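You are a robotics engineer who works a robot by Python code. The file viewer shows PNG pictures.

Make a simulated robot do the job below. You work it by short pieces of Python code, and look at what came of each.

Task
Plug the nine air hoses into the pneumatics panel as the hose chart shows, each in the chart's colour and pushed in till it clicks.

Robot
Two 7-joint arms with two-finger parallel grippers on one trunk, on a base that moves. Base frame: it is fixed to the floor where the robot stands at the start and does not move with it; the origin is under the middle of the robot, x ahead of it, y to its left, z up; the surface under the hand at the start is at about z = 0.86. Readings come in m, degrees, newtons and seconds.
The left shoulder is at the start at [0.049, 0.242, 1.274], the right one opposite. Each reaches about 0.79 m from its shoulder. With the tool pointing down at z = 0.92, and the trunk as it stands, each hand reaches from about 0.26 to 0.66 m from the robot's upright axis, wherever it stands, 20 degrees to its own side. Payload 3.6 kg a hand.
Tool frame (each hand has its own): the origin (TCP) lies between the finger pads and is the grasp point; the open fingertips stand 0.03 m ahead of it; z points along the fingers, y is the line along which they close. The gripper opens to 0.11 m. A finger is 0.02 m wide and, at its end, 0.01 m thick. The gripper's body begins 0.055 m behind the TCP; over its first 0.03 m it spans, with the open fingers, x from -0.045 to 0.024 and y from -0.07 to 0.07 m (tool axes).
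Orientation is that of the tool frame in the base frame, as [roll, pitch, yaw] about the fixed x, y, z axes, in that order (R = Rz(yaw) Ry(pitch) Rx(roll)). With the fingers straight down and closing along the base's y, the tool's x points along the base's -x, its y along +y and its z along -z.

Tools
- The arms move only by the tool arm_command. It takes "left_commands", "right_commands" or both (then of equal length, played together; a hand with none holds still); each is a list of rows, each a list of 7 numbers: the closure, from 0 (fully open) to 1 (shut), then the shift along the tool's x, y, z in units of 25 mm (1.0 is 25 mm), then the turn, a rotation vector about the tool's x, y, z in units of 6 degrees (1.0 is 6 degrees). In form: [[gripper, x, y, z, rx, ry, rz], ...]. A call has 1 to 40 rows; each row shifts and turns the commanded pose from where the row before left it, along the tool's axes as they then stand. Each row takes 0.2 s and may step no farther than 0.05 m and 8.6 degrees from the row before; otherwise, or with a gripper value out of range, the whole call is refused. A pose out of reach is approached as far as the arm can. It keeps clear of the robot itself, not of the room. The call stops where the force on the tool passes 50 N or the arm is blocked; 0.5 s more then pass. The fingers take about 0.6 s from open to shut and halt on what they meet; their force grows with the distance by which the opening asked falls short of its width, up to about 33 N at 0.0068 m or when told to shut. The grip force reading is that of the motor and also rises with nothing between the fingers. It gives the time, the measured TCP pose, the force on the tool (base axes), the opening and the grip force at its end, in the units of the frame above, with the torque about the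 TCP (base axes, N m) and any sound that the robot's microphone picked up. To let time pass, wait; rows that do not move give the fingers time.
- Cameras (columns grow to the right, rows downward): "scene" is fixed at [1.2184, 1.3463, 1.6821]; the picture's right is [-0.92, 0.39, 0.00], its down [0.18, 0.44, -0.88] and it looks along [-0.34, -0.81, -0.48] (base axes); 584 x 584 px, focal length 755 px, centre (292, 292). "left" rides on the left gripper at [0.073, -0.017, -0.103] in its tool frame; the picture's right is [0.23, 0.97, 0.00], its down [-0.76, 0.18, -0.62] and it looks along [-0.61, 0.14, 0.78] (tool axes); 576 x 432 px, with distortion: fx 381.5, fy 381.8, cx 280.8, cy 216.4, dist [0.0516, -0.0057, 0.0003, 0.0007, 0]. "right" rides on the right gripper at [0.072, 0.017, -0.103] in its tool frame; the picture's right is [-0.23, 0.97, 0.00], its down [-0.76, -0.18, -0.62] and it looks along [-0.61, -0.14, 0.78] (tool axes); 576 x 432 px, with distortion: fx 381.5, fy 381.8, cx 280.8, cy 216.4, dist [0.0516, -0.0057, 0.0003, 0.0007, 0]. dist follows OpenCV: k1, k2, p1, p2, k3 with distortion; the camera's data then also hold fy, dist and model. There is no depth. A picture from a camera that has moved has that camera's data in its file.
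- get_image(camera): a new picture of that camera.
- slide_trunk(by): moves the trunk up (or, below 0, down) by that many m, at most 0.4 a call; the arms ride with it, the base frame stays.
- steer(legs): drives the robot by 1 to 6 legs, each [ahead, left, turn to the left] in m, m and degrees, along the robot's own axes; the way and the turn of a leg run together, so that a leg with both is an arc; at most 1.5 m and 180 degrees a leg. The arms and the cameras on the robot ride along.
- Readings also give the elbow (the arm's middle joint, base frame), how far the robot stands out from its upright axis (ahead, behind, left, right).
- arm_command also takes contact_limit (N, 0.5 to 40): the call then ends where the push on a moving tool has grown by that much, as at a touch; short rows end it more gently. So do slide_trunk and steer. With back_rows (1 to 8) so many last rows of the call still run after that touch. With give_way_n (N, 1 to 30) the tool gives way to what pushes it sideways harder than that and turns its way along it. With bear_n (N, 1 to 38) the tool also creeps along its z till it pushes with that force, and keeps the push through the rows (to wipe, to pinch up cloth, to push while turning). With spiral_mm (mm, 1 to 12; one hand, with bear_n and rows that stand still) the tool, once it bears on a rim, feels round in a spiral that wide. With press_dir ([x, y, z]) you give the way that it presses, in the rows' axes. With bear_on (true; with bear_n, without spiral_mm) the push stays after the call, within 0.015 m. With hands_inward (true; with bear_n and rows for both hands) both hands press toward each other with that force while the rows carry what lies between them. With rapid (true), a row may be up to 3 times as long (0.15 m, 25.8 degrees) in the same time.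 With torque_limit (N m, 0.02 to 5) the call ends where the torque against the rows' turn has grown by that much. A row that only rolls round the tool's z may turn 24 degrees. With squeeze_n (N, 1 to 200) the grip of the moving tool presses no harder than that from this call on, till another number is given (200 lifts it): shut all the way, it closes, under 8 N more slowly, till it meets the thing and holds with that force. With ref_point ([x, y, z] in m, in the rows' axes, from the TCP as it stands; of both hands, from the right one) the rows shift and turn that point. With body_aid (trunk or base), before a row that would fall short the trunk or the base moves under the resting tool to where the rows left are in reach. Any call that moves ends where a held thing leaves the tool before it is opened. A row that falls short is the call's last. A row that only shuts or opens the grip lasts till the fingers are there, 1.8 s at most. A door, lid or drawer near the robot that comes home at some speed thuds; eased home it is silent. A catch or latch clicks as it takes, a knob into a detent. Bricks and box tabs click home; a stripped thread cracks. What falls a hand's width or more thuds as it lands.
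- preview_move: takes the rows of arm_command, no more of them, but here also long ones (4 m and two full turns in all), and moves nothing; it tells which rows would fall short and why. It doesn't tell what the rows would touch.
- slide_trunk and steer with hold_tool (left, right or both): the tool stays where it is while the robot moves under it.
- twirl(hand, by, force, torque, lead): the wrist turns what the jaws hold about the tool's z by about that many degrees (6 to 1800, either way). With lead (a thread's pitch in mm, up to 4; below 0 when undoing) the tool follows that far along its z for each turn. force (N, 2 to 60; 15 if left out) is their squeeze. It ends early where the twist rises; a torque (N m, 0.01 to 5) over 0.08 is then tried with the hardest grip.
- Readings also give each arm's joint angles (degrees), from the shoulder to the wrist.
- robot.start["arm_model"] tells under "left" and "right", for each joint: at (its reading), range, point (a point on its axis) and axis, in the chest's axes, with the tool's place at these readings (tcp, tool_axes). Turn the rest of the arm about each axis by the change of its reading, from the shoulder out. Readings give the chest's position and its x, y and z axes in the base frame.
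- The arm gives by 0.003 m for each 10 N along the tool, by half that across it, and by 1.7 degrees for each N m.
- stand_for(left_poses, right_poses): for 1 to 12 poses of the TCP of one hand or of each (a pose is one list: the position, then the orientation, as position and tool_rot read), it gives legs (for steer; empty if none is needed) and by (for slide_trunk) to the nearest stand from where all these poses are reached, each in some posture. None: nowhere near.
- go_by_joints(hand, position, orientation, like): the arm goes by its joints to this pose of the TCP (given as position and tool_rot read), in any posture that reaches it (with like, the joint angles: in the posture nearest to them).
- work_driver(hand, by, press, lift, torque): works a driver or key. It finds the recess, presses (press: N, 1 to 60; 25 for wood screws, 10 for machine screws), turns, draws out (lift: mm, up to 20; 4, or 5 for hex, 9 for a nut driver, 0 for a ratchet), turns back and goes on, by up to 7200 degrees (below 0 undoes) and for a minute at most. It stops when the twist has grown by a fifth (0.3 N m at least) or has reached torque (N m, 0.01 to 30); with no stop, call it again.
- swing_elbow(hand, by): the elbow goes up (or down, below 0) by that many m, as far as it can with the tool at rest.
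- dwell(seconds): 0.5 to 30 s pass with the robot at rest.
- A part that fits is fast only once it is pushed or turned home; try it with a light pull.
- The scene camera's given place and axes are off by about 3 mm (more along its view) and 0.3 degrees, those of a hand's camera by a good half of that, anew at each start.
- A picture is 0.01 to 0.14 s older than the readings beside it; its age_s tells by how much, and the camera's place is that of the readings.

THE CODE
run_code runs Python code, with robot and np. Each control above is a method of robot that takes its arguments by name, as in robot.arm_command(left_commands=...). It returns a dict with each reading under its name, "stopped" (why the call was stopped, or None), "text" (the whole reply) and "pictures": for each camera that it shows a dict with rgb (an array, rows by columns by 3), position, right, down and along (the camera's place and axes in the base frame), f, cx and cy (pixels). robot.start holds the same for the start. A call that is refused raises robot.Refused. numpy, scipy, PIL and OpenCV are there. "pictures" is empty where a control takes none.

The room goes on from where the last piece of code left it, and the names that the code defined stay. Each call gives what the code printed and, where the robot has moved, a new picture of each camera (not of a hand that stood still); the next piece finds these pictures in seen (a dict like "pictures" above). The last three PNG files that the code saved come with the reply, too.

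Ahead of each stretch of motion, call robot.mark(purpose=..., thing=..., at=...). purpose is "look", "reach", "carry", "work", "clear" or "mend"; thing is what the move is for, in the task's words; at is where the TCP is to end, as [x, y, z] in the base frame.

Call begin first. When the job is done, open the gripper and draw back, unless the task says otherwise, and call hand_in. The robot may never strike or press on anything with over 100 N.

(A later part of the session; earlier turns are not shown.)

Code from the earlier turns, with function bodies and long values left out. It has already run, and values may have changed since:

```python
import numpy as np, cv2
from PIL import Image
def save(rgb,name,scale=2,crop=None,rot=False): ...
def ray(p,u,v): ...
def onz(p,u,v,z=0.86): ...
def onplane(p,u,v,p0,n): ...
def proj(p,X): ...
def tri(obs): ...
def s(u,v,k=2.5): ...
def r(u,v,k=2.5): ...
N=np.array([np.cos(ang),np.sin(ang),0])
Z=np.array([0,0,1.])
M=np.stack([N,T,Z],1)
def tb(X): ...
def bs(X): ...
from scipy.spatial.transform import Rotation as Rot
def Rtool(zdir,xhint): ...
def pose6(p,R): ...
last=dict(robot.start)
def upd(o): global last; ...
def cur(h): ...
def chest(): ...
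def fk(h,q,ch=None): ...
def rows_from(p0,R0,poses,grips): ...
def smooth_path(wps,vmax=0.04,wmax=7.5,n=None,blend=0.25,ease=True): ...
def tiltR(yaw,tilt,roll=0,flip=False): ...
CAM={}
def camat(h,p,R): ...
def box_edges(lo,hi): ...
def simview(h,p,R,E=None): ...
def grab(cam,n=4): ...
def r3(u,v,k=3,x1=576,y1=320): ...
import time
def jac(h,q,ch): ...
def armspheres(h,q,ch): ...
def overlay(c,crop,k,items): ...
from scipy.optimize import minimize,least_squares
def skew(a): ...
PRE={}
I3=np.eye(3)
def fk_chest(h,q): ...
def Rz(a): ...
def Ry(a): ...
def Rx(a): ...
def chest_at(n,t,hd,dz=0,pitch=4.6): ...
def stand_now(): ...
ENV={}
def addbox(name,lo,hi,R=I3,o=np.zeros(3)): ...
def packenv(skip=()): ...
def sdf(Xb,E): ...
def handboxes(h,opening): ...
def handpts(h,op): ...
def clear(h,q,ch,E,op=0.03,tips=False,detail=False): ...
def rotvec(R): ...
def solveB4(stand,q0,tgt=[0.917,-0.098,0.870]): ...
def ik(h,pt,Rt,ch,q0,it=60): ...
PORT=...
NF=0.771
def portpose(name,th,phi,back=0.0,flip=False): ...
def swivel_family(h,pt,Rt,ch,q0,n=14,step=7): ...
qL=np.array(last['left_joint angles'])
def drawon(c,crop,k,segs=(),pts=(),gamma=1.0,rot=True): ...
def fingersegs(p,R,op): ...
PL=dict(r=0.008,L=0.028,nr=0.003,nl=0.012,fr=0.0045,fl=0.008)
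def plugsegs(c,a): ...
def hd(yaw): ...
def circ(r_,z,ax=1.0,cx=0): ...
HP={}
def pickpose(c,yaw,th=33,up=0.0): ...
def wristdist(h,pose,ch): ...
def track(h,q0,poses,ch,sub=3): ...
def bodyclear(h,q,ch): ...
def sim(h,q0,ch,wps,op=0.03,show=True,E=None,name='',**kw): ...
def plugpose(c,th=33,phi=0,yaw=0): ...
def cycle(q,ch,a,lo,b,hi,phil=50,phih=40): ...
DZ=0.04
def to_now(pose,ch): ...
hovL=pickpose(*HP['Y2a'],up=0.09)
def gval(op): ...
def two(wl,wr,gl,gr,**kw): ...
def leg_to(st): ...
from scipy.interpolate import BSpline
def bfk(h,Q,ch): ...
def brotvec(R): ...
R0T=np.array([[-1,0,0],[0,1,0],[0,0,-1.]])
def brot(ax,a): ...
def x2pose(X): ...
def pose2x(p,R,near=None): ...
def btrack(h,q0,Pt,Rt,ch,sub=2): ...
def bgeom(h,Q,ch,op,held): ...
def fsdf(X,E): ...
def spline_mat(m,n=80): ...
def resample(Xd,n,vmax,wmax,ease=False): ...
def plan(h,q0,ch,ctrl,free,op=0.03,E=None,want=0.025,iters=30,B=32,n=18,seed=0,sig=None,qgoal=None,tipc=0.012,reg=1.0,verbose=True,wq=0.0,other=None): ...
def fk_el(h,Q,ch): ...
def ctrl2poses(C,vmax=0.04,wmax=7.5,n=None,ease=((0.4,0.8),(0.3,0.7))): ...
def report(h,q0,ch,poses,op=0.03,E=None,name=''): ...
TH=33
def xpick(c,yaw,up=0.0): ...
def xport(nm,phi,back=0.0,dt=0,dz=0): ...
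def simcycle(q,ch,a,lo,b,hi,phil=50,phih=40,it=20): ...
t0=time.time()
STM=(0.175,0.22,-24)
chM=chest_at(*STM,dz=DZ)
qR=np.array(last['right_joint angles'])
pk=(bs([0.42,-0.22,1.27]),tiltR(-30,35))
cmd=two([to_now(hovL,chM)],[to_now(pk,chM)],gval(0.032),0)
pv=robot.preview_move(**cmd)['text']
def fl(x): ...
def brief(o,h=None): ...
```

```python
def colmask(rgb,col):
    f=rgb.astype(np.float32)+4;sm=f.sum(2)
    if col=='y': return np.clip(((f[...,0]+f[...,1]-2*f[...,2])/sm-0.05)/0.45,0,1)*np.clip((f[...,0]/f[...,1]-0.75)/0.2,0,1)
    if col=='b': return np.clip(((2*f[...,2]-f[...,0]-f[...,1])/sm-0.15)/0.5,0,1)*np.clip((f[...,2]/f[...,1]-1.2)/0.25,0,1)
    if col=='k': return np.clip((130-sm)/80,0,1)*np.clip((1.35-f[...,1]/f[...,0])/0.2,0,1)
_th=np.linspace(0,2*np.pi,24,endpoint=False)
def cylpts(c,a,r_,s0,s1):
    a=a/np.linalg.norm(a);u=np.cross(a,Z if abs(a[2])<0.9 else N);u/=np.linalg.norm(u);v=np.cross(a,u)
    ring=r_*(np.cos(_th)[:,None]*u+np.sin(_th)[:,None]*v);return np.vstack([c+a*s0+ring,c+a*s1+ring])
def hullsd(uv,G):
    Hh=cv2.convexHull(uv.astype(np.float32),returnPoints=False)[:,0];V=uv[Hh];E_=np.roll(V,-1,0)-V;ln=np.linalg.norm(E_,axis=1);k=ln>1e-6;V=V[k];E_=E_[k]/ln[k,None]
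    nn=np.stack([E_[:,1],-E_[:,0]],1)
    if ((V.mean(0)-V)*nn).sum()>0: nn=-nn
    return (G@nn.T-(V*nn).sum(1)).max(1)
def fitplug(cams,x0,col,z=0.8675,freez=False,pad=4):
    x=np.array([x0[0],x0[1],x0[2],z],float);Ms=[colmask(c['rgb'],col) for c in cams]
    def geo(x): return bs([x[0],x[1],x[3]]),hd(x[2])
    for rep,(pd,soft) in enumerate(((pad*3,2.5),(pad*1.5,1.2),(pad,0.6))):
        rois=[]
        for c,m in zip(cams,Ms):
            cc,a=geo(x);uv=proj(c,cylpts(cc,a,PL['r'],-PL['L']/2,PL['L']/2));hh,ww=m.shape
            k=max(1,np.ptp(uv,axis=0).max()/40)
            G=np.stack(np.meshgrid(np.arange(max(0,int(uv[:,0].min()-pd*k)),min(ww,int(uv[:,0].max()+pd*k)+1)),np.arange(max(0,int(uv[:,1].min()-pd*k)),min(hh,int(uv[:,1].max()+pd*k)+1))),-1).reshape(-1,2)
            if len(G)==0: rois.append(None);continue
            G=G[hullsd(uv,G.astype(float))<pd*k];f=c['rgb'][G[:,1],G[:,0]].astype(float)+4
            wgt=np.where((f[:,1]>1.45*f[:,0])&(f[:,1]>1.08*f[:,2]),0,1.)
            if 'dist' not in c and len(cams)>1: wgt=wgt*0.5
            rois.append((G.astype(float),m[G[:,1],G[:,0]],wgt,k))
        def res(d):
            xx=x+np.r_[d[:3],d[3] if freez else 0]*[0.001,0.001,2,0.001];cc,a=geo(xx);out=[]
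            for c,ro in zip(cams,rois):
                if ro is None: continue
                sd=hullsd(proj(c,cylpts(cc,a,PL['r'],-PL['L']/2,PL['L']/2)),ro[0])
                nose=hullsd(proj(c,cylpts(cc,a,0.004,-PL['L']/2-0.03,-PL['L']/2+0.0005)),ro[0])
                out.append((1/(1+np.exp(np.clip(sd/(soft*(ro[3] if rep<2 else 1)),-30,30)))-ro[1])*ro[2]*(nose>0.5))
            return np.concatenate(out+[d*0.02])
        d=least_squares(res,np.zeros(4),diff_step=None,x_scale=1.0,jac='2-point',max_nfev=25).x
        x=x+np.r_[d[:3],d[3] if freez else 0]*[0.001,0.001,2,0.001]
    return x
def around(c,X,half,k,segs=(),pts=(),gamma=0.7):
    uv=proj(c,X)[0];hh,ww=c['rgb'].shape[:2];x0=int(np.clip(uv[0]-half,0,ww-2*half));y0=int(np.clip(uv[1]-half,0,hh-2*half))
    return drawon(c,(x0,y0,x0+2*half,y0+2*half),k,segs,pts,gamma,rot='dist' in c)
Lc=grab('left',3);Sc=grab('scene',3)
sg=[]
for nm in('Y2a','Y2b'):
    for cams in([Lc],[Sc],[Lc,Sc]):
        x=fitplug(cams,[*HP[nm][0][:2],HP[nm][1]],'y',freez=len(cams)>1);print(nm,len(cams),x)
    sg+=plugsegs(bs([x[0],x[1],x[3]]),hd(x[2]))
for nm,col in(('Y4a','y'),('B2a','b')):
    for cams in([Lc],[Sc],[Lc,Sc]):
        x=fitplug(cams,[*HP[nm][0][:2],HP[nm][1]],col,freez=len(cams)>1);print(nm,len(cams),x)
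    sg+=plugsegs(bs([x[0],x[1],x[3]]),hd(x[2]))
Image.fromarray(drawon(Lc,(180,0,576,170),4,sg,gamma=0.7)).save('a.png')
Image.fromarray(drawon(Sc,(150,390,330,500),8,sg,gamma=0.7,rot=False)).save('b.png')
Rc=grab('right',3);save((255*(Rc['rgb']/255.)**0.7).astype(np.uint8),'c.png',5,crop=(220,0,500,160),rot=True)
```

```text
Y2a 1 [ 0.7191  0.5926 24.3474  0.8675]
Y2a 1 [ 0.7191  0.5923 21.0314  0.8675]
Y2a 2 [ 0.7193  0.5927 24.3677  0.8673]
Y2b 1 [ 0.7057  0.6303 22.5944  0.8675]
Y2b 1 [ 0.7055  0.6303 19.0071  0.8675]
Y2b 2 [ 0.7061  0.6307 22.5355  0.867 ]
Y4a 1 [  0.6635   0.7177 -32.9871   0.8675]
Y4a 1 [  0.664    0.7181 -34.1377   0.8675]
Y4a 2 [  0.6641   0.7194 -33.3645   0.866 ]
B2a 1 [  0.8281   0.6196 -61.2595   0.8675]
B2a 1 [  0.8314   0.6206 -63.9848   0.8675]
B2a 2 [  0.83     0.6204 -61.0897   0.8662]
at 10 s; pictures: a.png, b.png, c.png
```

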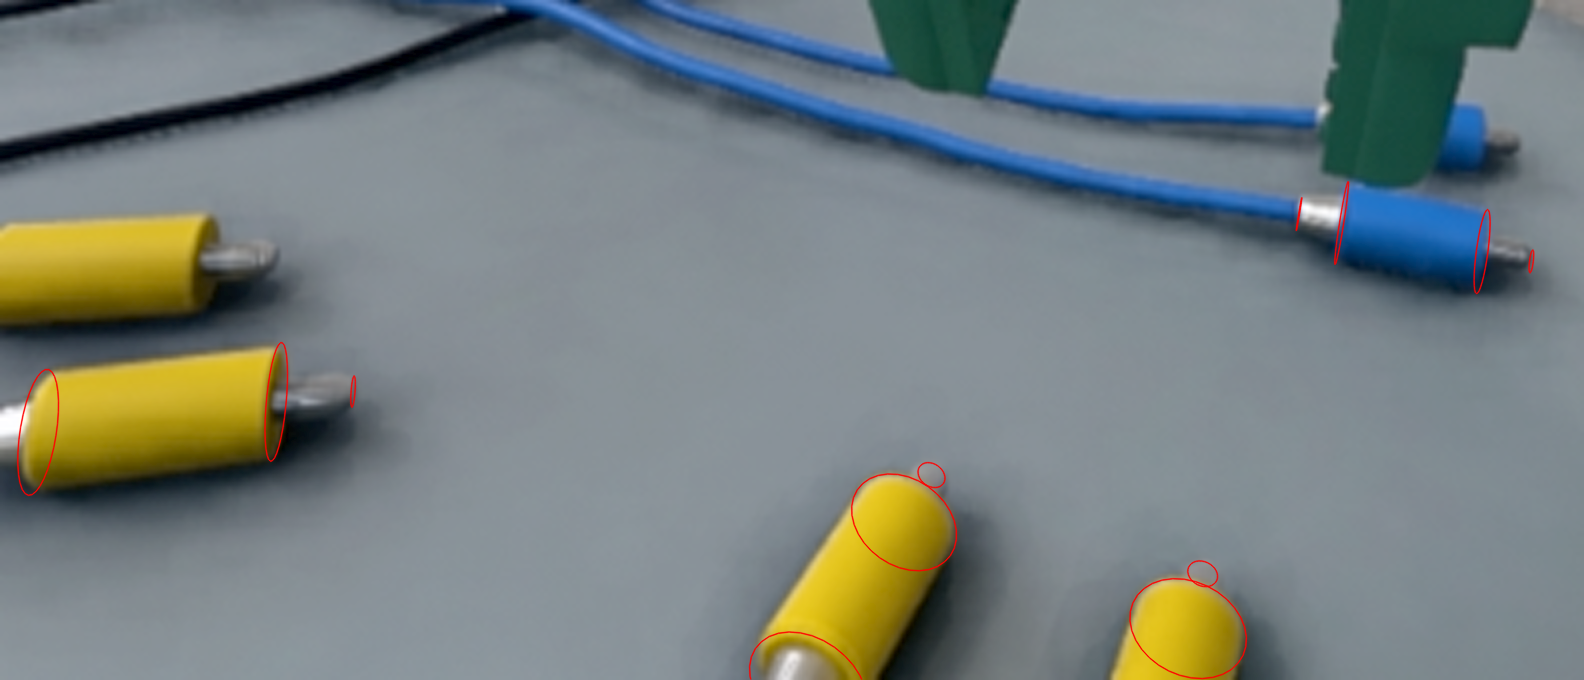

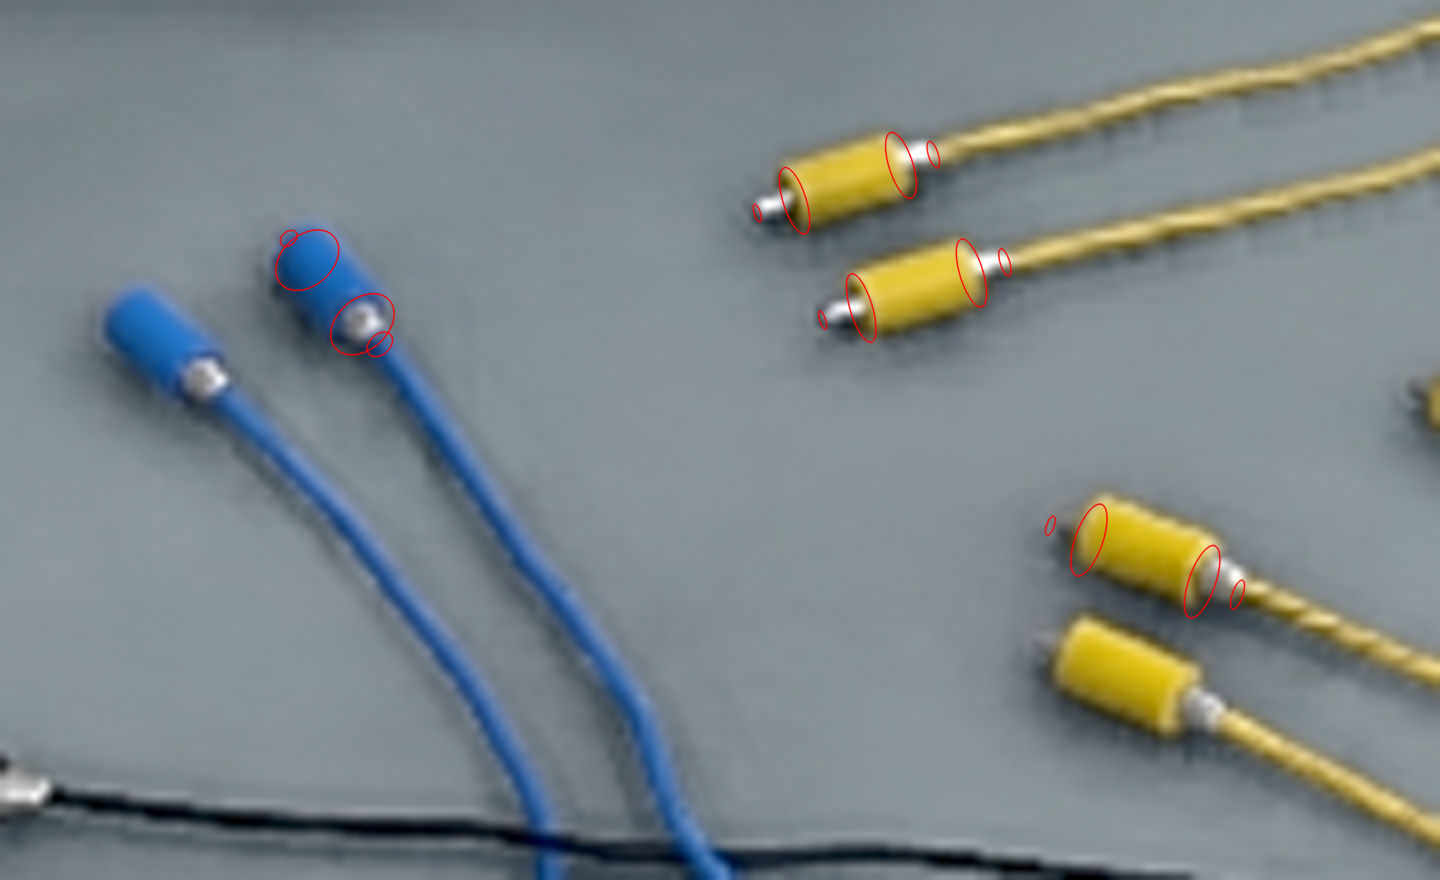

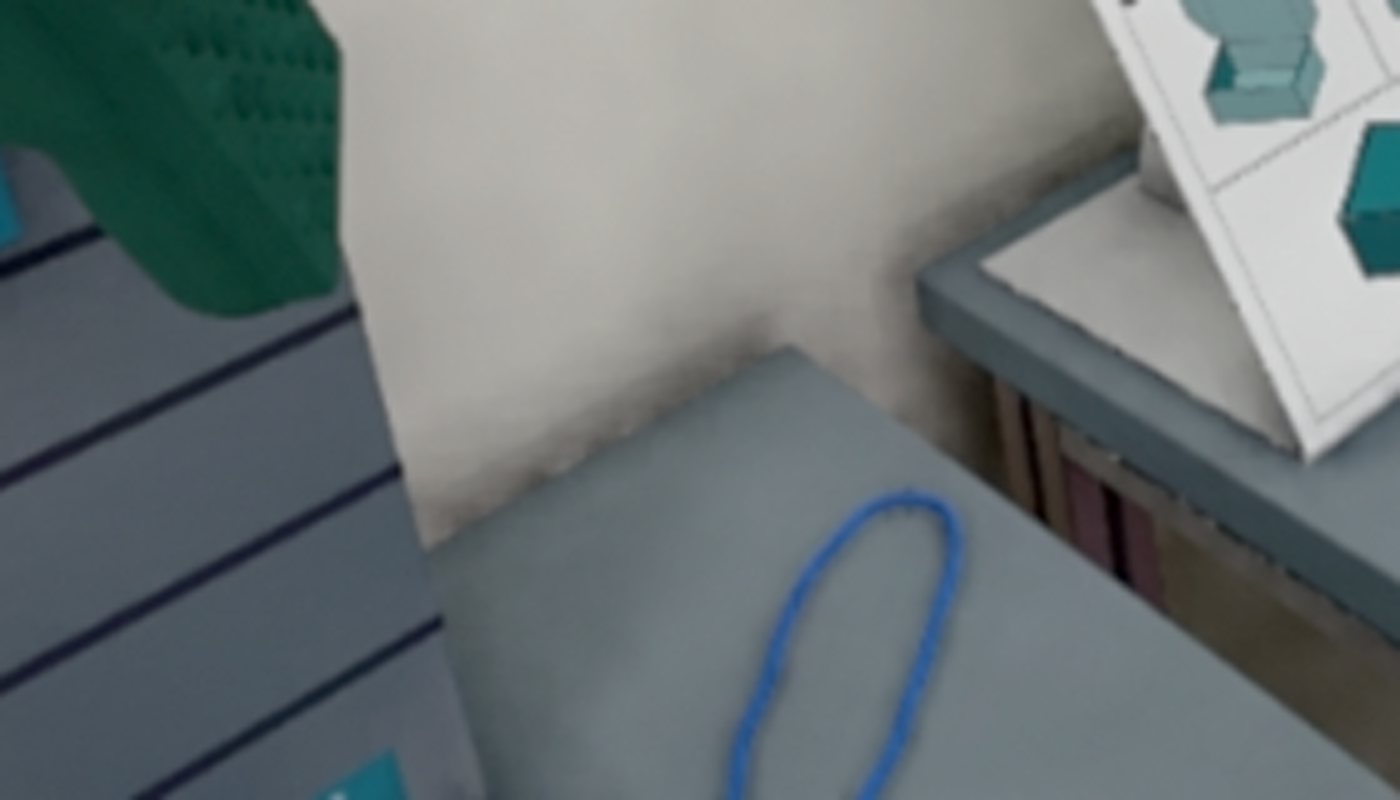

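```python
PL.update(r=0.0071,L=0.026,nr=0.002,nl=0.009)
def curx(h,near=None): return pose2x(*cur(h),near=near)
def qn(h): return np.array(last[h+'_joint angles'])
def run(h,poses,g,quiet=False,**kw):
    gs=g if isinstance(g,(list,np.ndarray)) else [g]*len(poses)
    rows=rows_from(*cur(h),poses,gs)
    o=upd(robot.arm_command(**{h+'_commands':rows},**kw))
    if not quiet: brief(o,h)
    return o
def prev(h,poses,g=0.7):
    t_=robot.preview_move(**{h+'_commands':rows_from(*cur(h),poses,[g]*len(poses))})['text']
    if not t_.startswith('every'): print('PREVIEW:',t_)
    return t_.startswith('every')
def rel(h,ds,g,quiet=False,**kw):
    """straight shifts (table frame, m), one per row"""
    R=cur(h)[1];gs=g if isinstance(g,(list,np.ndarray)) else [g]*len(ds)
    rows=[[float(gg),*fl(R.T@bs(d)/0.025),0.,0.,0.] for d,gg in zip(ds,gs)]
    o=upd(robot.arm_command(**{h+'_commands':rows},**kw))
    if not quiet: brief(o,h)
    return o
GO=gval(0.030)
x=curx('left');e=np.array([0.7193,0.5927,0.873,24,TH,0])
poses=ctrl2poses(np.array([x,[e[0],e[1],0.91,24,TH,0],e]),vmax=0.03)
report('left',qn('left'),chest(),poses)
robot.mark(purpose='reach',thing='yellow air hose',at=fl(x2pose(e)[0]))
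o=run('left',poses,GO)
o=rel('left',[[0,0,-0.002]]*6,GO,contact_limit=2.5)
Lc=grab('left',2);Image.fromarray(around(Lc,bs(e[:3]),90,5,plugsegs(bs([0.7193,0.5927,0.8671]),hd(24))+fingersegs(*cur('left'),last['left_opening']))).save('a.png')
```

```text
: n=5 err=0.0000 clear=(0.0322, 'table', 'finger')@4 body=0.272 lim=30(j4) step=4 q6min=57 q=[ 39.  82. -83. 103.  38. -57. 123.] el=[0.47 0.69 1.26]
left x [ 0.7191  0.5923  0.8726 24.4089 33.0002 -0.1677] F [-0.5  0.6  0.6] op 0.0301 grip 0.0 q [37.7, 82.1, -81.4, 103.7, 38.4, -57.5, 123.3]
t 11.7 stopped: None stand [  0.168   0.223 -23.7  ] chest z 1.3188
left x [ 0.7192  0.592   0.8658 24.3545 33.     -0.0839] F [-0.   1.7  2.1] op 0.0302 grip 0.1 q [37.1, 81.1, -81.6, 102.4, 37.4, -56.9, 123.8]
t 13.2 stopped: stopped in row 5 (left hand): the force on the tool changed by as much as was asked; the commanded pose now lies on the row's line, as far along as the tool got stand [  0.168   0.223 -23.7  ] chest z 1.3187
  >> stopped in row 5 (left hand): the force on the tool changed by as much as was asked; the commanded pose now lies on the row's line, as far along as the tool got
at 13 s; pictures: scene, left, a.png
```

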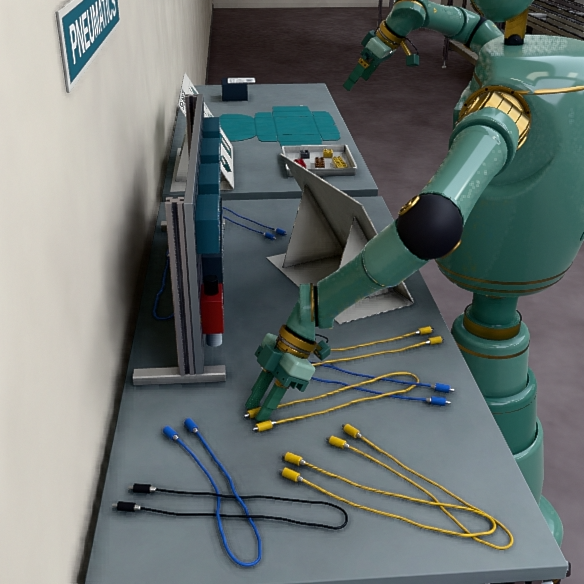

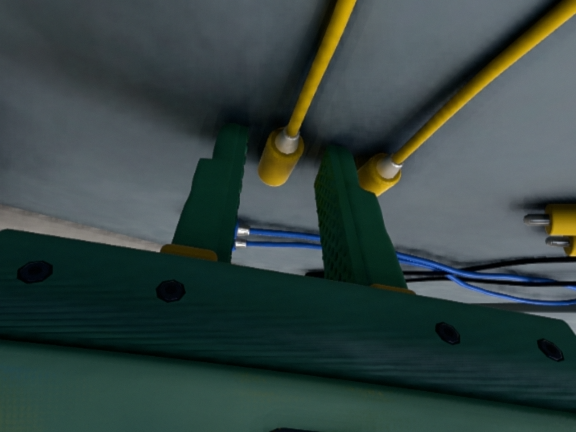

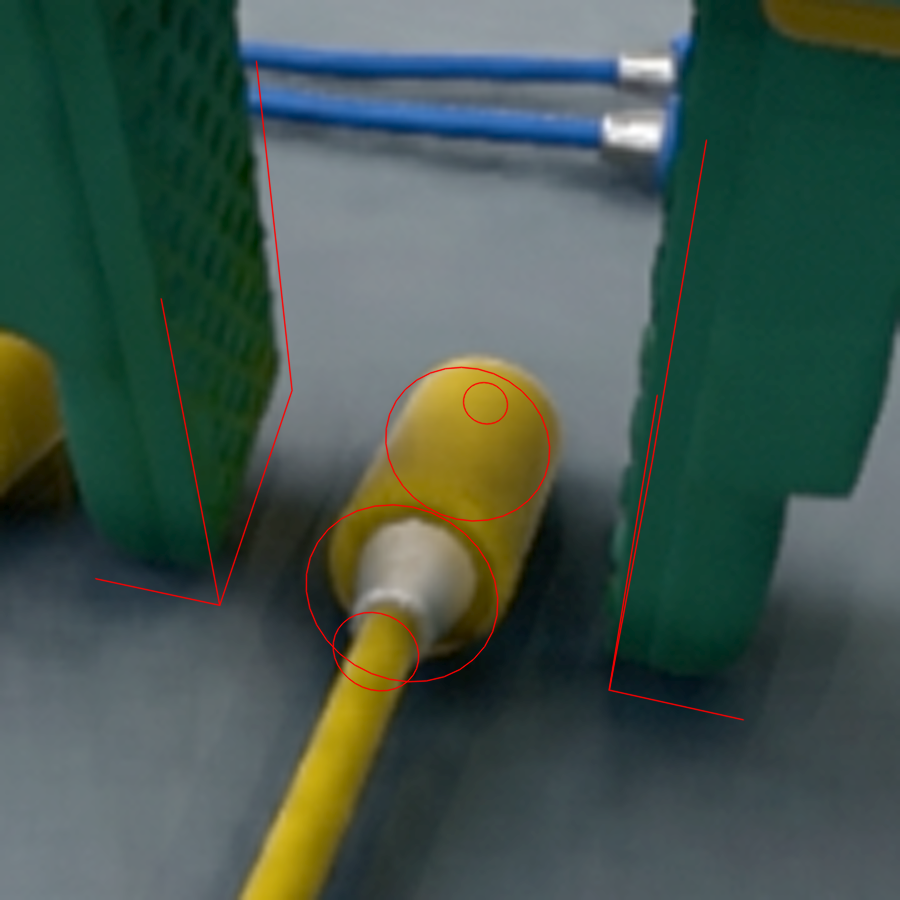

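```python
OBS=[]
Lpre=Lc
o=rel('left',[[0,0,0.0005],[0,0,0],[0,0,0]],[1,1,1])
Lc=grab('left',3);Image.fromarray(around(Lc,bs(e[:3]),90,5,plugsegs(bs([0.7193,0.5927,0.8674]),hd(24))+fingersegs(*cur('left'),last['left_opening']))).save('a.png')
print(fitplug([Lpre],[0.7193,0.5927,24],'y',z=0.8674),fitplug([Lc],[0.7193,0.5927,24],'y',z=0.8674))
p,R=cur('left');print(R.T@(Lc['position']-p),R.T@Lc['along'],CAM['left'])
```

```text
left x [ 0.7192  0.5916  0.8657 24.3545 33.     -0.0839] F [-0.2 -0.3  0.2] op 0.0126 grip 33.4 q [37.2, 81.2, -81.5, 102.5, 37.5, -57.0, 123.7]
t 14.4 stopped: None stand [  0.168   0.223 -23.7  ] chest z 1.3187
[ 0.7218  0.5929 23.2017  0.8674] [ 0.7208  0.5935 23.2117  0.8674]
[ 0.0711 -0.0167 -0.1027] [-0.6069  0.1402  0.7824] {'pos': array([ 0.0728, -0.0173, -0.1038]), 'right': array([ 0.2263,  0.974 , -0.0003]), 'down': array([-0.7631,  0.1771, -0.6217]), 'along': array([-0.6054,  0.1409,  0.7834])}
at 14 s; pictures: scene, left, a.png
```

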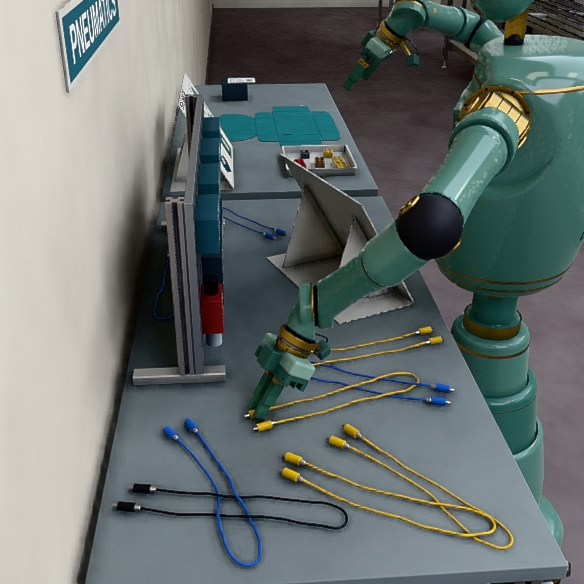

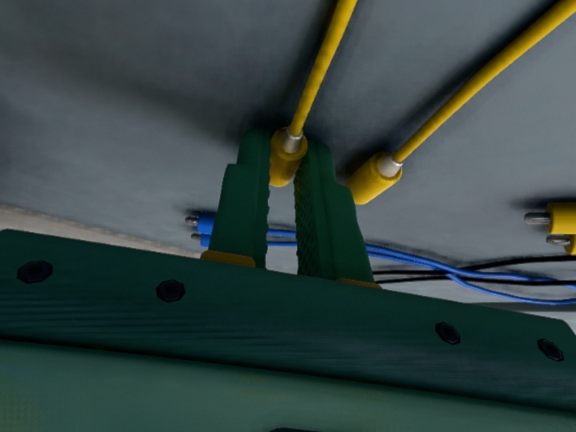

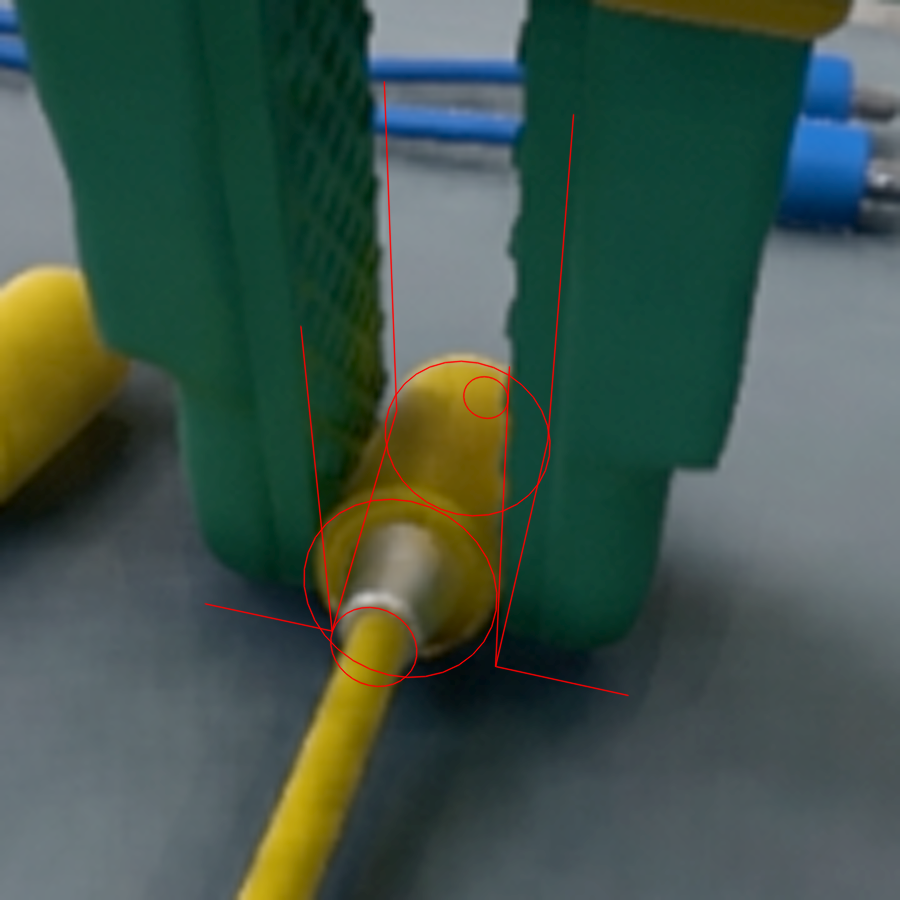

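```python
print(Lc['position']-Lpre['position'])
def plan_carry(h,nm,phi,back=0.028,it=25,lift=0.07,mid=None,**kw):
    x=curx(h,near=kw.pop('near',0));e=xport(nm,phi,back);s0=x+[0,0,lift,0,0,0];sg=np.sign(phi) if abs(phi)>15 else 0
    m=mid if mid is not None else [(2*s0+e)/3+[0,0,0.02,0,0,0],(s0+2*e)/3+[-0.02,0,0.02,0,0,0]]
    C=plan(h,qn(h),chest(),[s0,*m,e+[-0.015,0.035*sg,0.012,0,0,0],e],list(range(1,1+len(m))),iters=it,op=0.013,**kw)
    poses=ctrl2poses(C,vmax=0.035,wmax=7);report(h,qn(h),chest(),poses,op=0.013,name=nm);print(C.round(3))
    return poses
poses=plan_carry('left','V3B',50)
print(prev('left',poses,1))
```

```text
[ 0.001  -0.0004 -0.0003]
V3B: n=17 err=0.0000 clear=(0.027, 'supL', 'arm5')@16 body=0.159 lim=23(j4) step=6 q6min=43 q=[ 46.  35. -73.  95.  17. -43. 134.] el=[0.54 0.5  1.13]
[[ 0.72   0.593  0.868 24.372 33.056 -0.038]
 [ 0.719  0.592  0.936 24.354 33.    -0.084]
 [ 0.722  0.416  0.942 17.004 32.895 17.432]
 [ 0.712  0.253  0.955  7.181 32.796 34.354]
 [ 0.715  0.116  0.956  0.    33.    50.   ]
 [ 0.73   0.081  0.944  0.    33.    50.   ]]
True
at 14 s; pictures: scene
```

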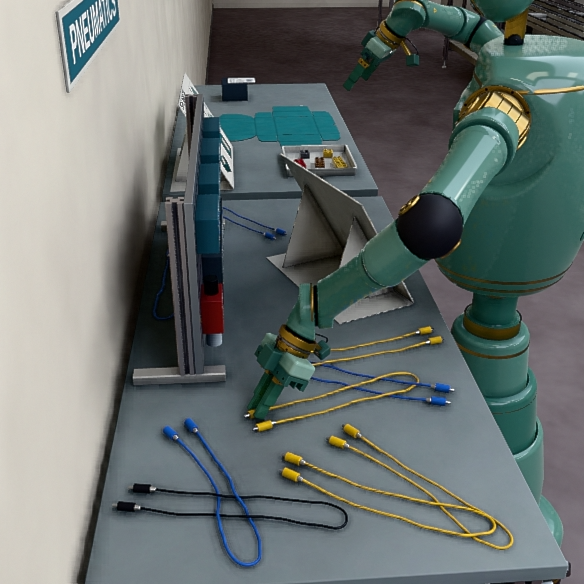

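```python
def bestphi(h,nm,phis,back=0.02,qs=None):
    out=[]
    for phi in phis:
        x=curx(h,near=0);e=xport(nm,phi,back);s0=x+[0,0,0.07,0,0,0]
        poses=ctrl2poses(np.array([x,s0,(s0+e)/2+[0,0,0.02,0,0,0],e+[-0.015,0.035*np.sign(phi),0.012,0,0,0],e]))
        q=track(h,qn(h),poses,chest())[0][-1];out.append((phi,clear(h,q,chest(),packenv(skip=('valves','cyls','air')),0.013,detail=True)))
    print(out)
bestphi('left','V3B',(35,40,45,50))
poses=plan_carry('left','V3B',43)
if prev('left',poses,1):
    robot.mark(purpose='carry',thing='yellow air hose to VALVE 3B',at=fl(poses[-1][0]))
    o=run('left',poses,1)
    Lc=grab('left',3)
    def portsegs(names=None,rad=0.008):
        return [[bs([NF,t+rad*np.cos(a),z+rad*np.sin(a)]) for a in np.linspace(0,2*np.pi,25)] for k,(t,z) in PORT.items() if (names is None or k in names)]
    def vis(c): return [k for k,(t,z) in PORT.items() if ((bs([NF,t,z])-c['position'])@c['along'])/np.linalg.norm(bs([NF,t,z])-c['position'])>0.72]
    Image.fromarray(drawon(Lc,(0,0,576,300),2.5,portsegs(vis(Lc)),gamma=0.6)).save('a.png')
```

```text
[(35, (0.0132, 'chart', 'arm5')), (40, (0.0242, 'chart', 'arm5')), (45, (0.031, 'supL', 'arm5')), (50, (0.0325, 'supL', 'arm5'))]
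V3B: n=17 err=0.0000 clear=(0.0248, 'supL', 'arm5')@16 body=0.155 lim=23(j4) step=5 q6min=52 q=[ 50.  34. -76.  95.  26. -52. 130.] el=[0.55 0.48 1.13]
[[ 0.72   0.593  0.868 24.372 33.056 -0.038]
 [ 0.719  0.592  0.936 24.354 33.    -0.084]
 [ 0.723  0.417  0.941 17.965 35.286 15.735]
 [ 0.713  0.253  0.948  6.367 33.044 34.819]
 [ 0.715  0.116  0.956  0.    33.    43.   ]
 [ 0.73   0.081  0.944  0.    33.    43.   ]]
left x [ 0.7277  0.082   0.943  -0.3071 33.1646 42.7131] F [ 0.4 -0.5  0.7] op 0.0126 grip 33.1 q [49.6, 34.2, -75.5, 96.3, 25.5, -52.5, 130.4]
t 18.3 stopped: None stand [  0.168   0.223 -23.7  ] chest z 1.3189
at 18 s; pictures: scene, left, a.png
```

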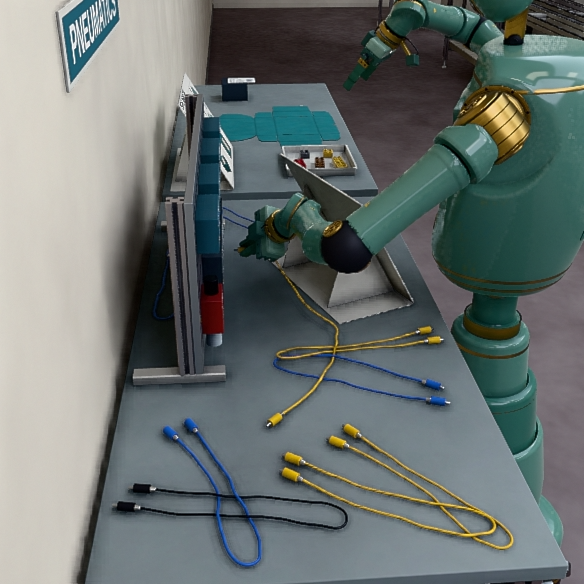

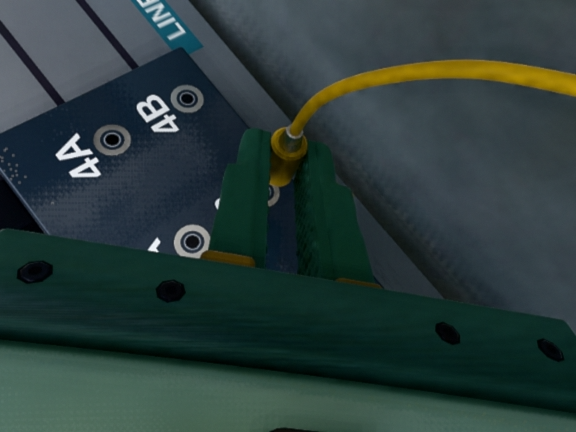

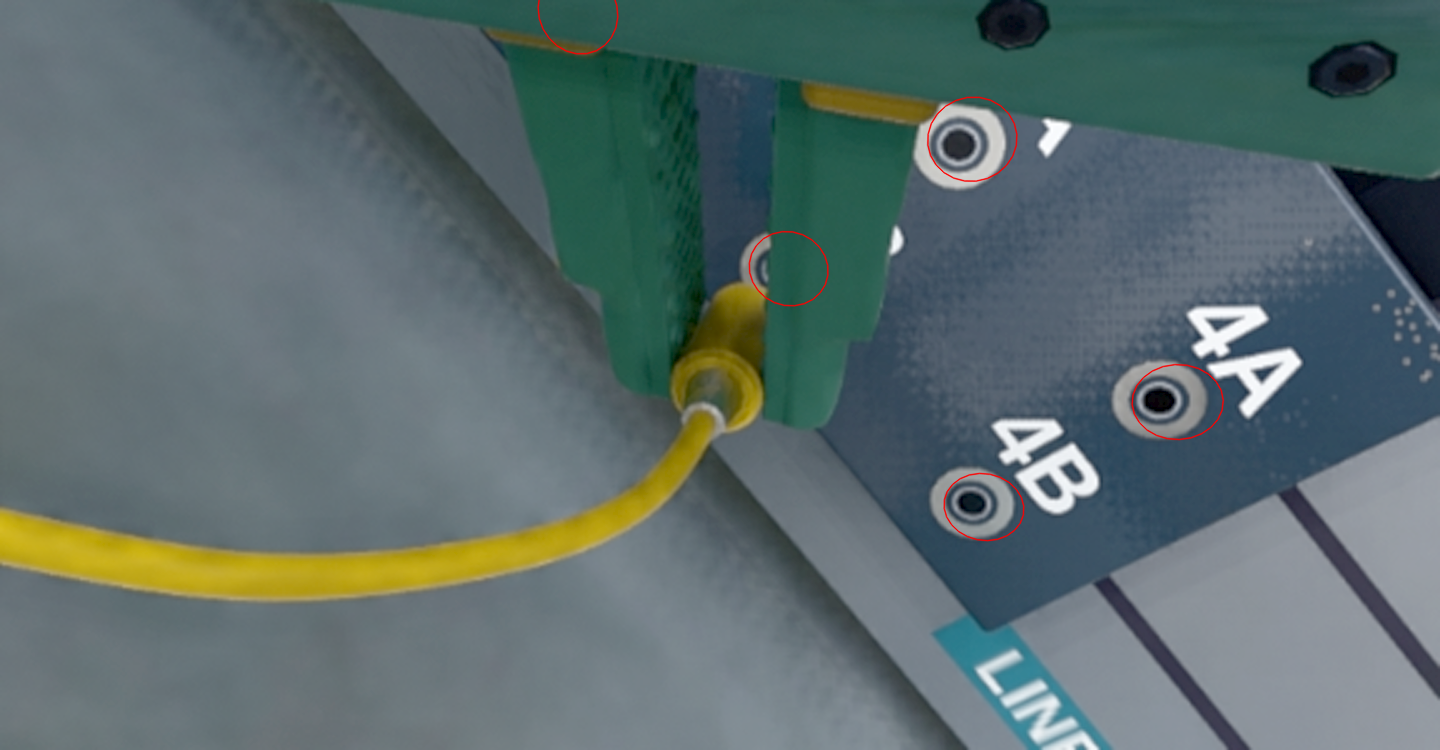

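```python
from scipy.ndimage import map_coordinates
def occl(rgb):
    f=rgb.astype(float)+4
    m=((f[...,1]>1.4*f[...,0])&(f[...,1]>1.06*f[...,2]))|((f[...,0]+f[...,1])>3.2*f[...,2])|((f[...,2]>1.5*f[...,1])&(f[...,2]>2.5*f[...,0]))
    return cv2.dilate(cv2.morphologyEx(m.astype(np.uint8),cv2.MORPH_OPEN,np.ones((2,2),np.uint8)),np.ones((4,4),np.uint8)).astype(float)
def findport(c,X,search=0.005):
    """centre of radial symmetry of the ring near the table-frame point X; gives pixel, score, share seen"""
    g=np.sqrt(c['rgb'][...,0].astype(float)+2);oc=occl(c['rgb']);st=0.0002;hw=0.0115+search;ax=np.arange(-hw,hw+1e-9,st)
    TT,ZZ=np.meshgrid(ax,ax);uv=proj(c,np.stack([np.full(TT.size,X[0]),X[1]+TT.ravel(),X[2]+ZZ.ravel()],1)@M.T)
    pa=map_coordinates(g,[uv[:,1],uv[:,0]],order=1,cval=0).reshape(TT.shape);po=map_coordinates(oc,[uv[:,1],uv[:,0]],order=1,cval=1).reshape(TT.shape)
    rr=np.arange(0.0034,0.0104,0.0004);aa=np.linspace(0,2*np.pi,48,endpoint=False);dt=rr[:,None]*np.cos(aa);dz=rr[:,None]*np.sin(aa)
    def sc(d):
        co=[(d[1]+dz+hw)/st,(d[0]+dt+hw)/st];v=map_coordinates(pa,co,order=1,mode='nearest');w=(map_coordinates(po,co,order=1,mode='nearest')<0.1)
        w=w[1:]&w[:-1];dv=np.diff(v,axis=0)*w
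        return ((dv.sum(1)/(w.sum(1)+12))**2).sum(),w.mean()
    gr=np.arange(-search,search+1e-9,0.0005);b=max(((sc((a,b_))[0],a,b_) for a in gr for b_ in gr))
    o=minimize(lambda d:-sc(d*1e-3)[0],np.array(b[1:])*1e3,method='Nelder-Mead',options=dict(xatol=0.01,fatol=1e-4,initial_simplex=np.array(b[1:])*1e3+[[0,0],[0.3,0],[0,0.3]]))
    d=o.x*1e-3;return proj(c,bs([X[0],X[1]+d[0],X[2]+d[1]]))[0],*sc(d),d
def P3(k): return np.array([NF,*PORT[k]])
det={}
for k in('V3A','V4A','V4B','V3B'):
    det[k]=findport(Lc,P3(k));print(k,det[k])
def solve_off(c,det,ks,wn=0.3):
    f=lambda d:np.r_[np.concatenate([proj(c,bs(P3(k)+d*1e-3))[0]-det[k][0] for k in ks]),wn*d[0]]
    o=least_squares(f,np.zeros(3));return o.x*1e-3,o.fun
print(solve_off(Lc,det,['V3A','V4A','V4B'],0.0))
OBS.append((Lc,{k:det[k][0] for k in('V3A','V4A','V4B')},'left',cur('left')))
p,R=cur('left');print(R.T@(Lc['position']-p),R.T@Lc['along'])
# plug as it should sit in the tool frame
AX=np.array([-np.cos(np.radians(TH)),0,np.sin(np.radians(TH))]);UP=np.array([-np.sin(np.radians(TH)),0,-np.cos(np.radians(TH))])
cT=np.array([0,0,0.03])+UP*0.0017
sg=plugsegs(p+R@cT,R@AX)
Image.fromarray(around(Lc,p+R@cT,50,12,sg,gamma=0.5)).save('a.png')
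Sc=grab('scene',3);Image.fromarray(drawon(Sc,(190,190,420,340),6,sg,gamma=0.7,rot=False)).save('b.png')
```

```text
V3A (array([192.0633, 241.4277]), np.float64(22.185018119598457), np.float64(0.8272058823529411), array([ 0.0006, -0.0025]))
V4A (array([111.8425, 139.2544]), np.float64(17.827989403095224), np.float64(1.0), array([ 0.0021, -0.0024]))
V4B (array([186.8323,  98.2047]), np.float64(15.573904441913282), np.float64(1.0), array([ 0.0021, -0.0015]))
V3B (array([265.9003, 192.3211]), np.float64(3.616024973530888), np.float64(0.21200980392156862), array([ 0.0019, -0.0022]))
(array([ 0.0041, -0.0003, -0.003 ]), array([-0.0701,  0.0289,  0.0376, -0.0275,  0.0376, -0.0031,  0.    ]))
[ 0.0729 -0.016  -0.1043] [-0.6059  0.1412  0.7829]
at 18 s; pictures: a.png, b.png
```

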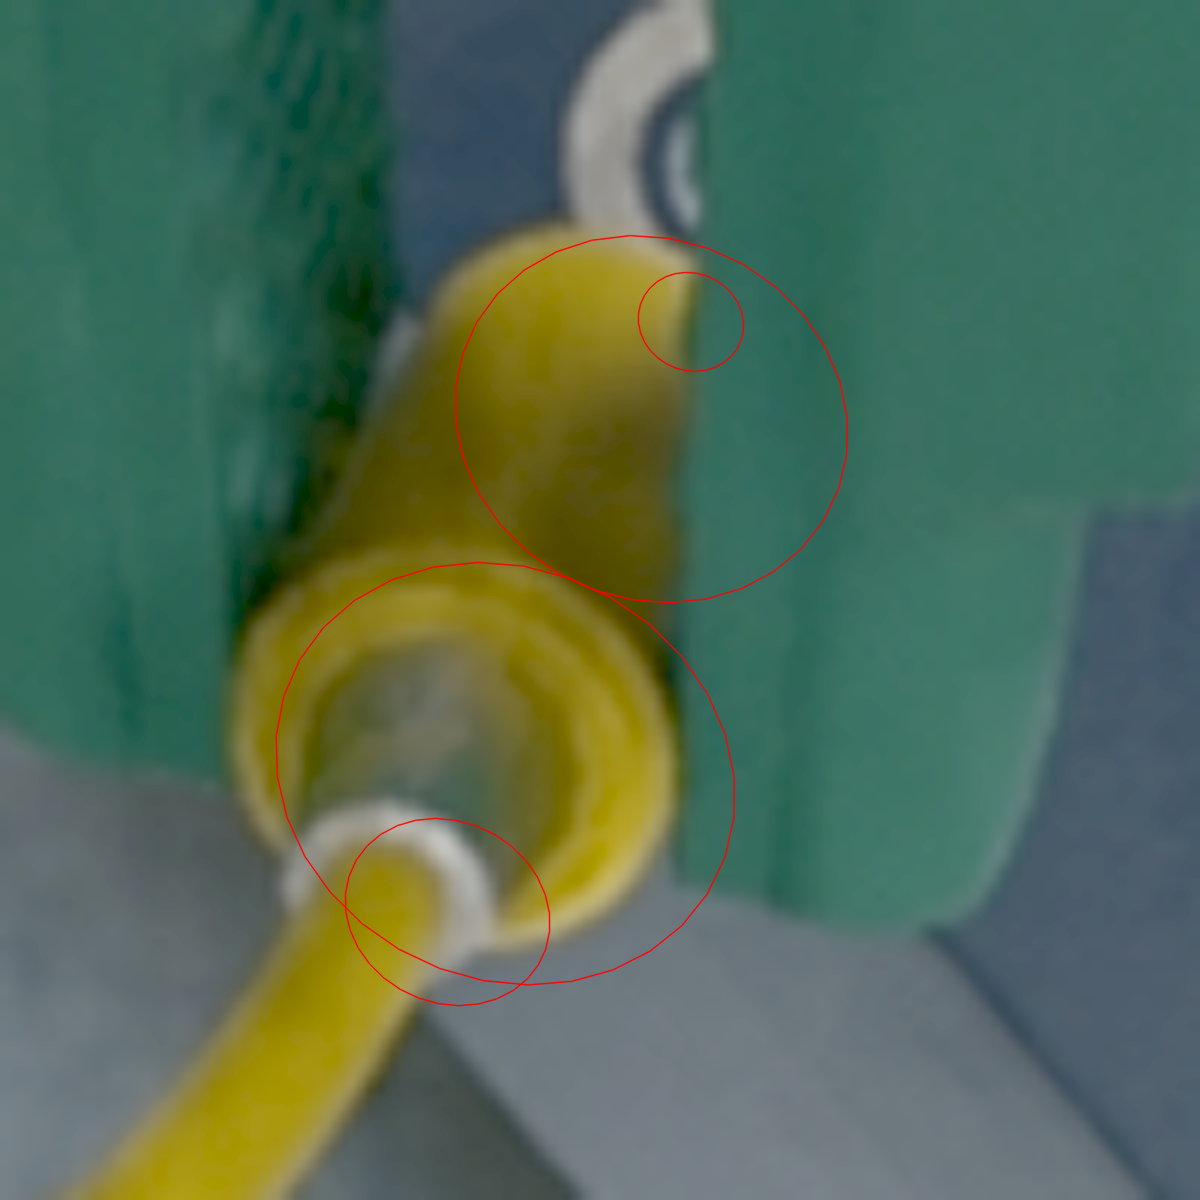

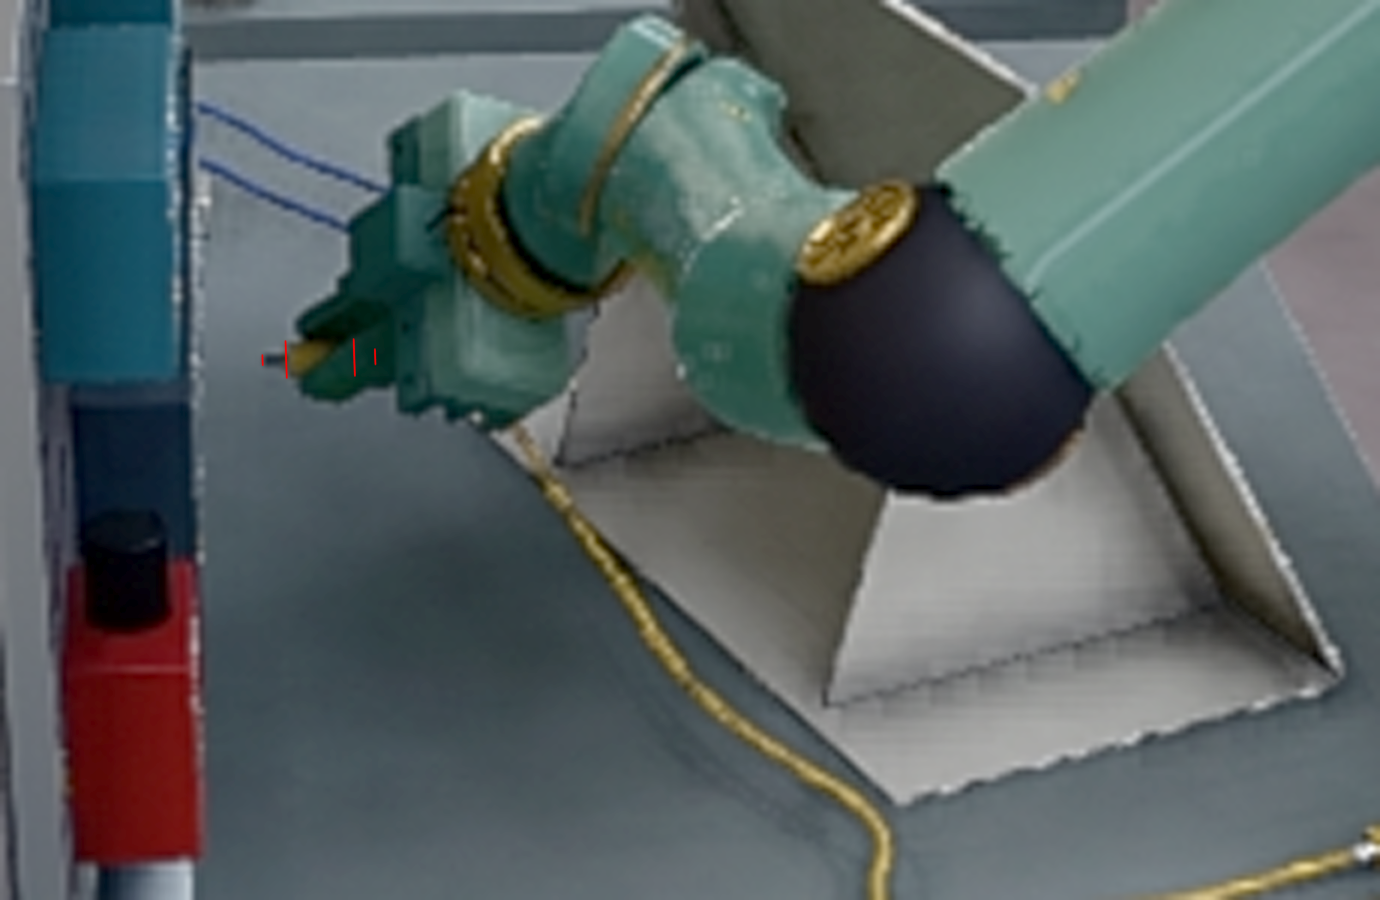

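```python
def chroma(rgb,col):
    f=rgb.astype(float)
    if col=='y': return f[...,0]-0.15*f[...,1]-0.95*f[...,2]
    if col=='b': return f[...,2]-0.75*f[...,1]-0.25*f[...,0]
    return -f[...,1]
def plugcloud(c,a,ch_=0.0007):
    th=np.linspace(0,2*np.pi,72,endpoint=False);u=np.cross(a,Z);u/=np.linalg.norm(u);v=np.cross(a,u);ring=np.cos(th)[:,None]*u+np.sin(th)[:,None]*v;h_=PL['L']/2;r_=PL['r']
    return np.vstack([c+a*s_+ring*rr for s_,rr in((h_,r_-ch_),(h_-ch_,r_),(-h_+ch_,r_),(-h_,r_-ch_))])
CAMPOS={'left':np.array([0.0725,-0.0168,-0.1035]),'right':np.array([0.072,0.0168,-0.103])}
def toolfromcam(h,c):
    A=np.stack([CAM[h][k] for k in('right','down','along')],1);B_=np.stack([c[k] for k in('right','down','along')],1)
    U,_,Vt=np.linalg.svd(B_@A.T);R=U@Vt;return c['position']-R@CAMPOS[h],R
def fitheld(h,c,col,c0=None,sig=(2.0,1.0,1.0),show=True,th=None):
    """offsets along axis, tool y, up (mm) and pitch (deg) of the held plug"""
    th=TH if th is None else th
    ax=np.array([-np.cos(np.radians(th)),0,np.sin(np.radians(th))]);up=np.array([-np.sin(np.radians(th)),0,-np.cos(np.radians(th))])
    p,R=toolfromcam(h,c);img=cv2.GaussianBlur(chroma(c['rgb'],col),(0,0),0.6);base=np.array([0,0,0.03])+up*0.0017;d0=np.zeros(4) if c0 is None else np.array(c0,float)
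    def geo(d):
        a=ax*np.cos(np.radians(d[3]))+up*np.sin(np.radians(d[3]));return p+R@(base+1e-3*(ax*d[0]+np.array([0,d[1],0])+up*d[2])),R@a
    d=d0.copy();sy=-1 if h=='left' else 1
    for rng_ in(7,4,2.5,2):
        cc,a=geo(d);uv=proj(c,plugcloud(cc,a));V=uv[cv2.convexHull(uv.astype(np.float32),returnPoints=False)[:,0]];V=np.vstack([V,V[:1]])
        cs=np.r_[0,np.cumsum(np.linalg.norm(np.diff(V,axis=0),axis=1))];ss=np.arange(0,cs[-1],1.5);Pp=np.stack([np.interp(ss,cs,V[:,k]) for k in(0,1)],1)
        tg=np.roll(Pp,-1,0)-np.roll(Pp,1,0);nn=np.stack([tg[:,1],-tg[:,0]],1);nn/=np.linalg.norm(nn,axis=1)[:,None];nn*=np.sign(((Pp-Pp.mean(0))*nn).sum(1))[:,None]
        fo=np.array([[x,sy*y+d[1]*1e-3,z] for x in(-0.0105,0.0105) for y in(0.0056,0.02) for z in(-0.04,0.029)])
        bad=hullsd(proj(c,p+fo@R.T),Pp)<2.0
        bad|=hullsd(proj(c,cylpts(cc,a,0.0040,-0.030,-0.016)),Pp)<1.5
        rs_=np.arange(-rng_-1,rng_+1.01,0.25);Q=Pp[:,None]+nn[:,None]*rs_[None,:,None]
        pr=map_coordinates(img,[Q[...,1],Q[...,0]],order=1);g=-(pr[:,4:]-pr[:,:-4]);rm=(rs_[4:]+rs_[:-4])/2;i=g.argmax(1);gm=g.max(1)
        w=np.maximum(g-0.6*gm[:,None],0)*(np.abs(rm[None]-rm[i][:,None])<1.5);off=(w*rm).sum(1)/(w.sum(1)+1e-9)
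        ok=~bad&(gm>(3 if col!='k' else 1.2));Ept=(Pp+nn*off[:,None])[ok]
        f=lambda dd:np.r_[hullsd(proj(c,plugcloud(*geo(dd))),Ept)/0.7/np.sqrt(max(1,len(Ept)/15)),(dd-d0)/np.r_[sig,2.0]]
        o=least_squares(f,d,loss='soft_l1',diff_step=None,x_scale=1);d=o.x
    cc,a=geo(d);rms=np.sqrt(np.mean(hullsd(proj(c,plugcloud(cc,a)),Ept)**2))
    im=None
    if show:
        pts=[onplane(c,u,v,cc,c['along']) for u,v in Ept];im=around(c,cc,45,8,plugsegs(cc,a),pts,gamma=0.5)
    return d,cc,a,rms,im
PL.update(r=0.007)
d,cc,a,rms,im=fitheld('left',Lc,'y');print(d,rms,tb(cc),tb(a),'nose',tb(cc+a*0.022));Image.fromarray(im).save('a.png')
off,_=solve_off(Lc,det,['V3A','V4A','V4B'],0.0);print('port',P3('V3B')+off)
```

```text
[ 0.4457  0.8305 -0.1333 -0.7912] 0.7899158708006794 [0.7274 0.0846 0.9435] [ 0.9999 -0.0108 -0.0082] nose [0.7494 0.0844 0.9433]
port [0.7751 0.0807 0.941 ]
at 18 s; pictures: a.png
```

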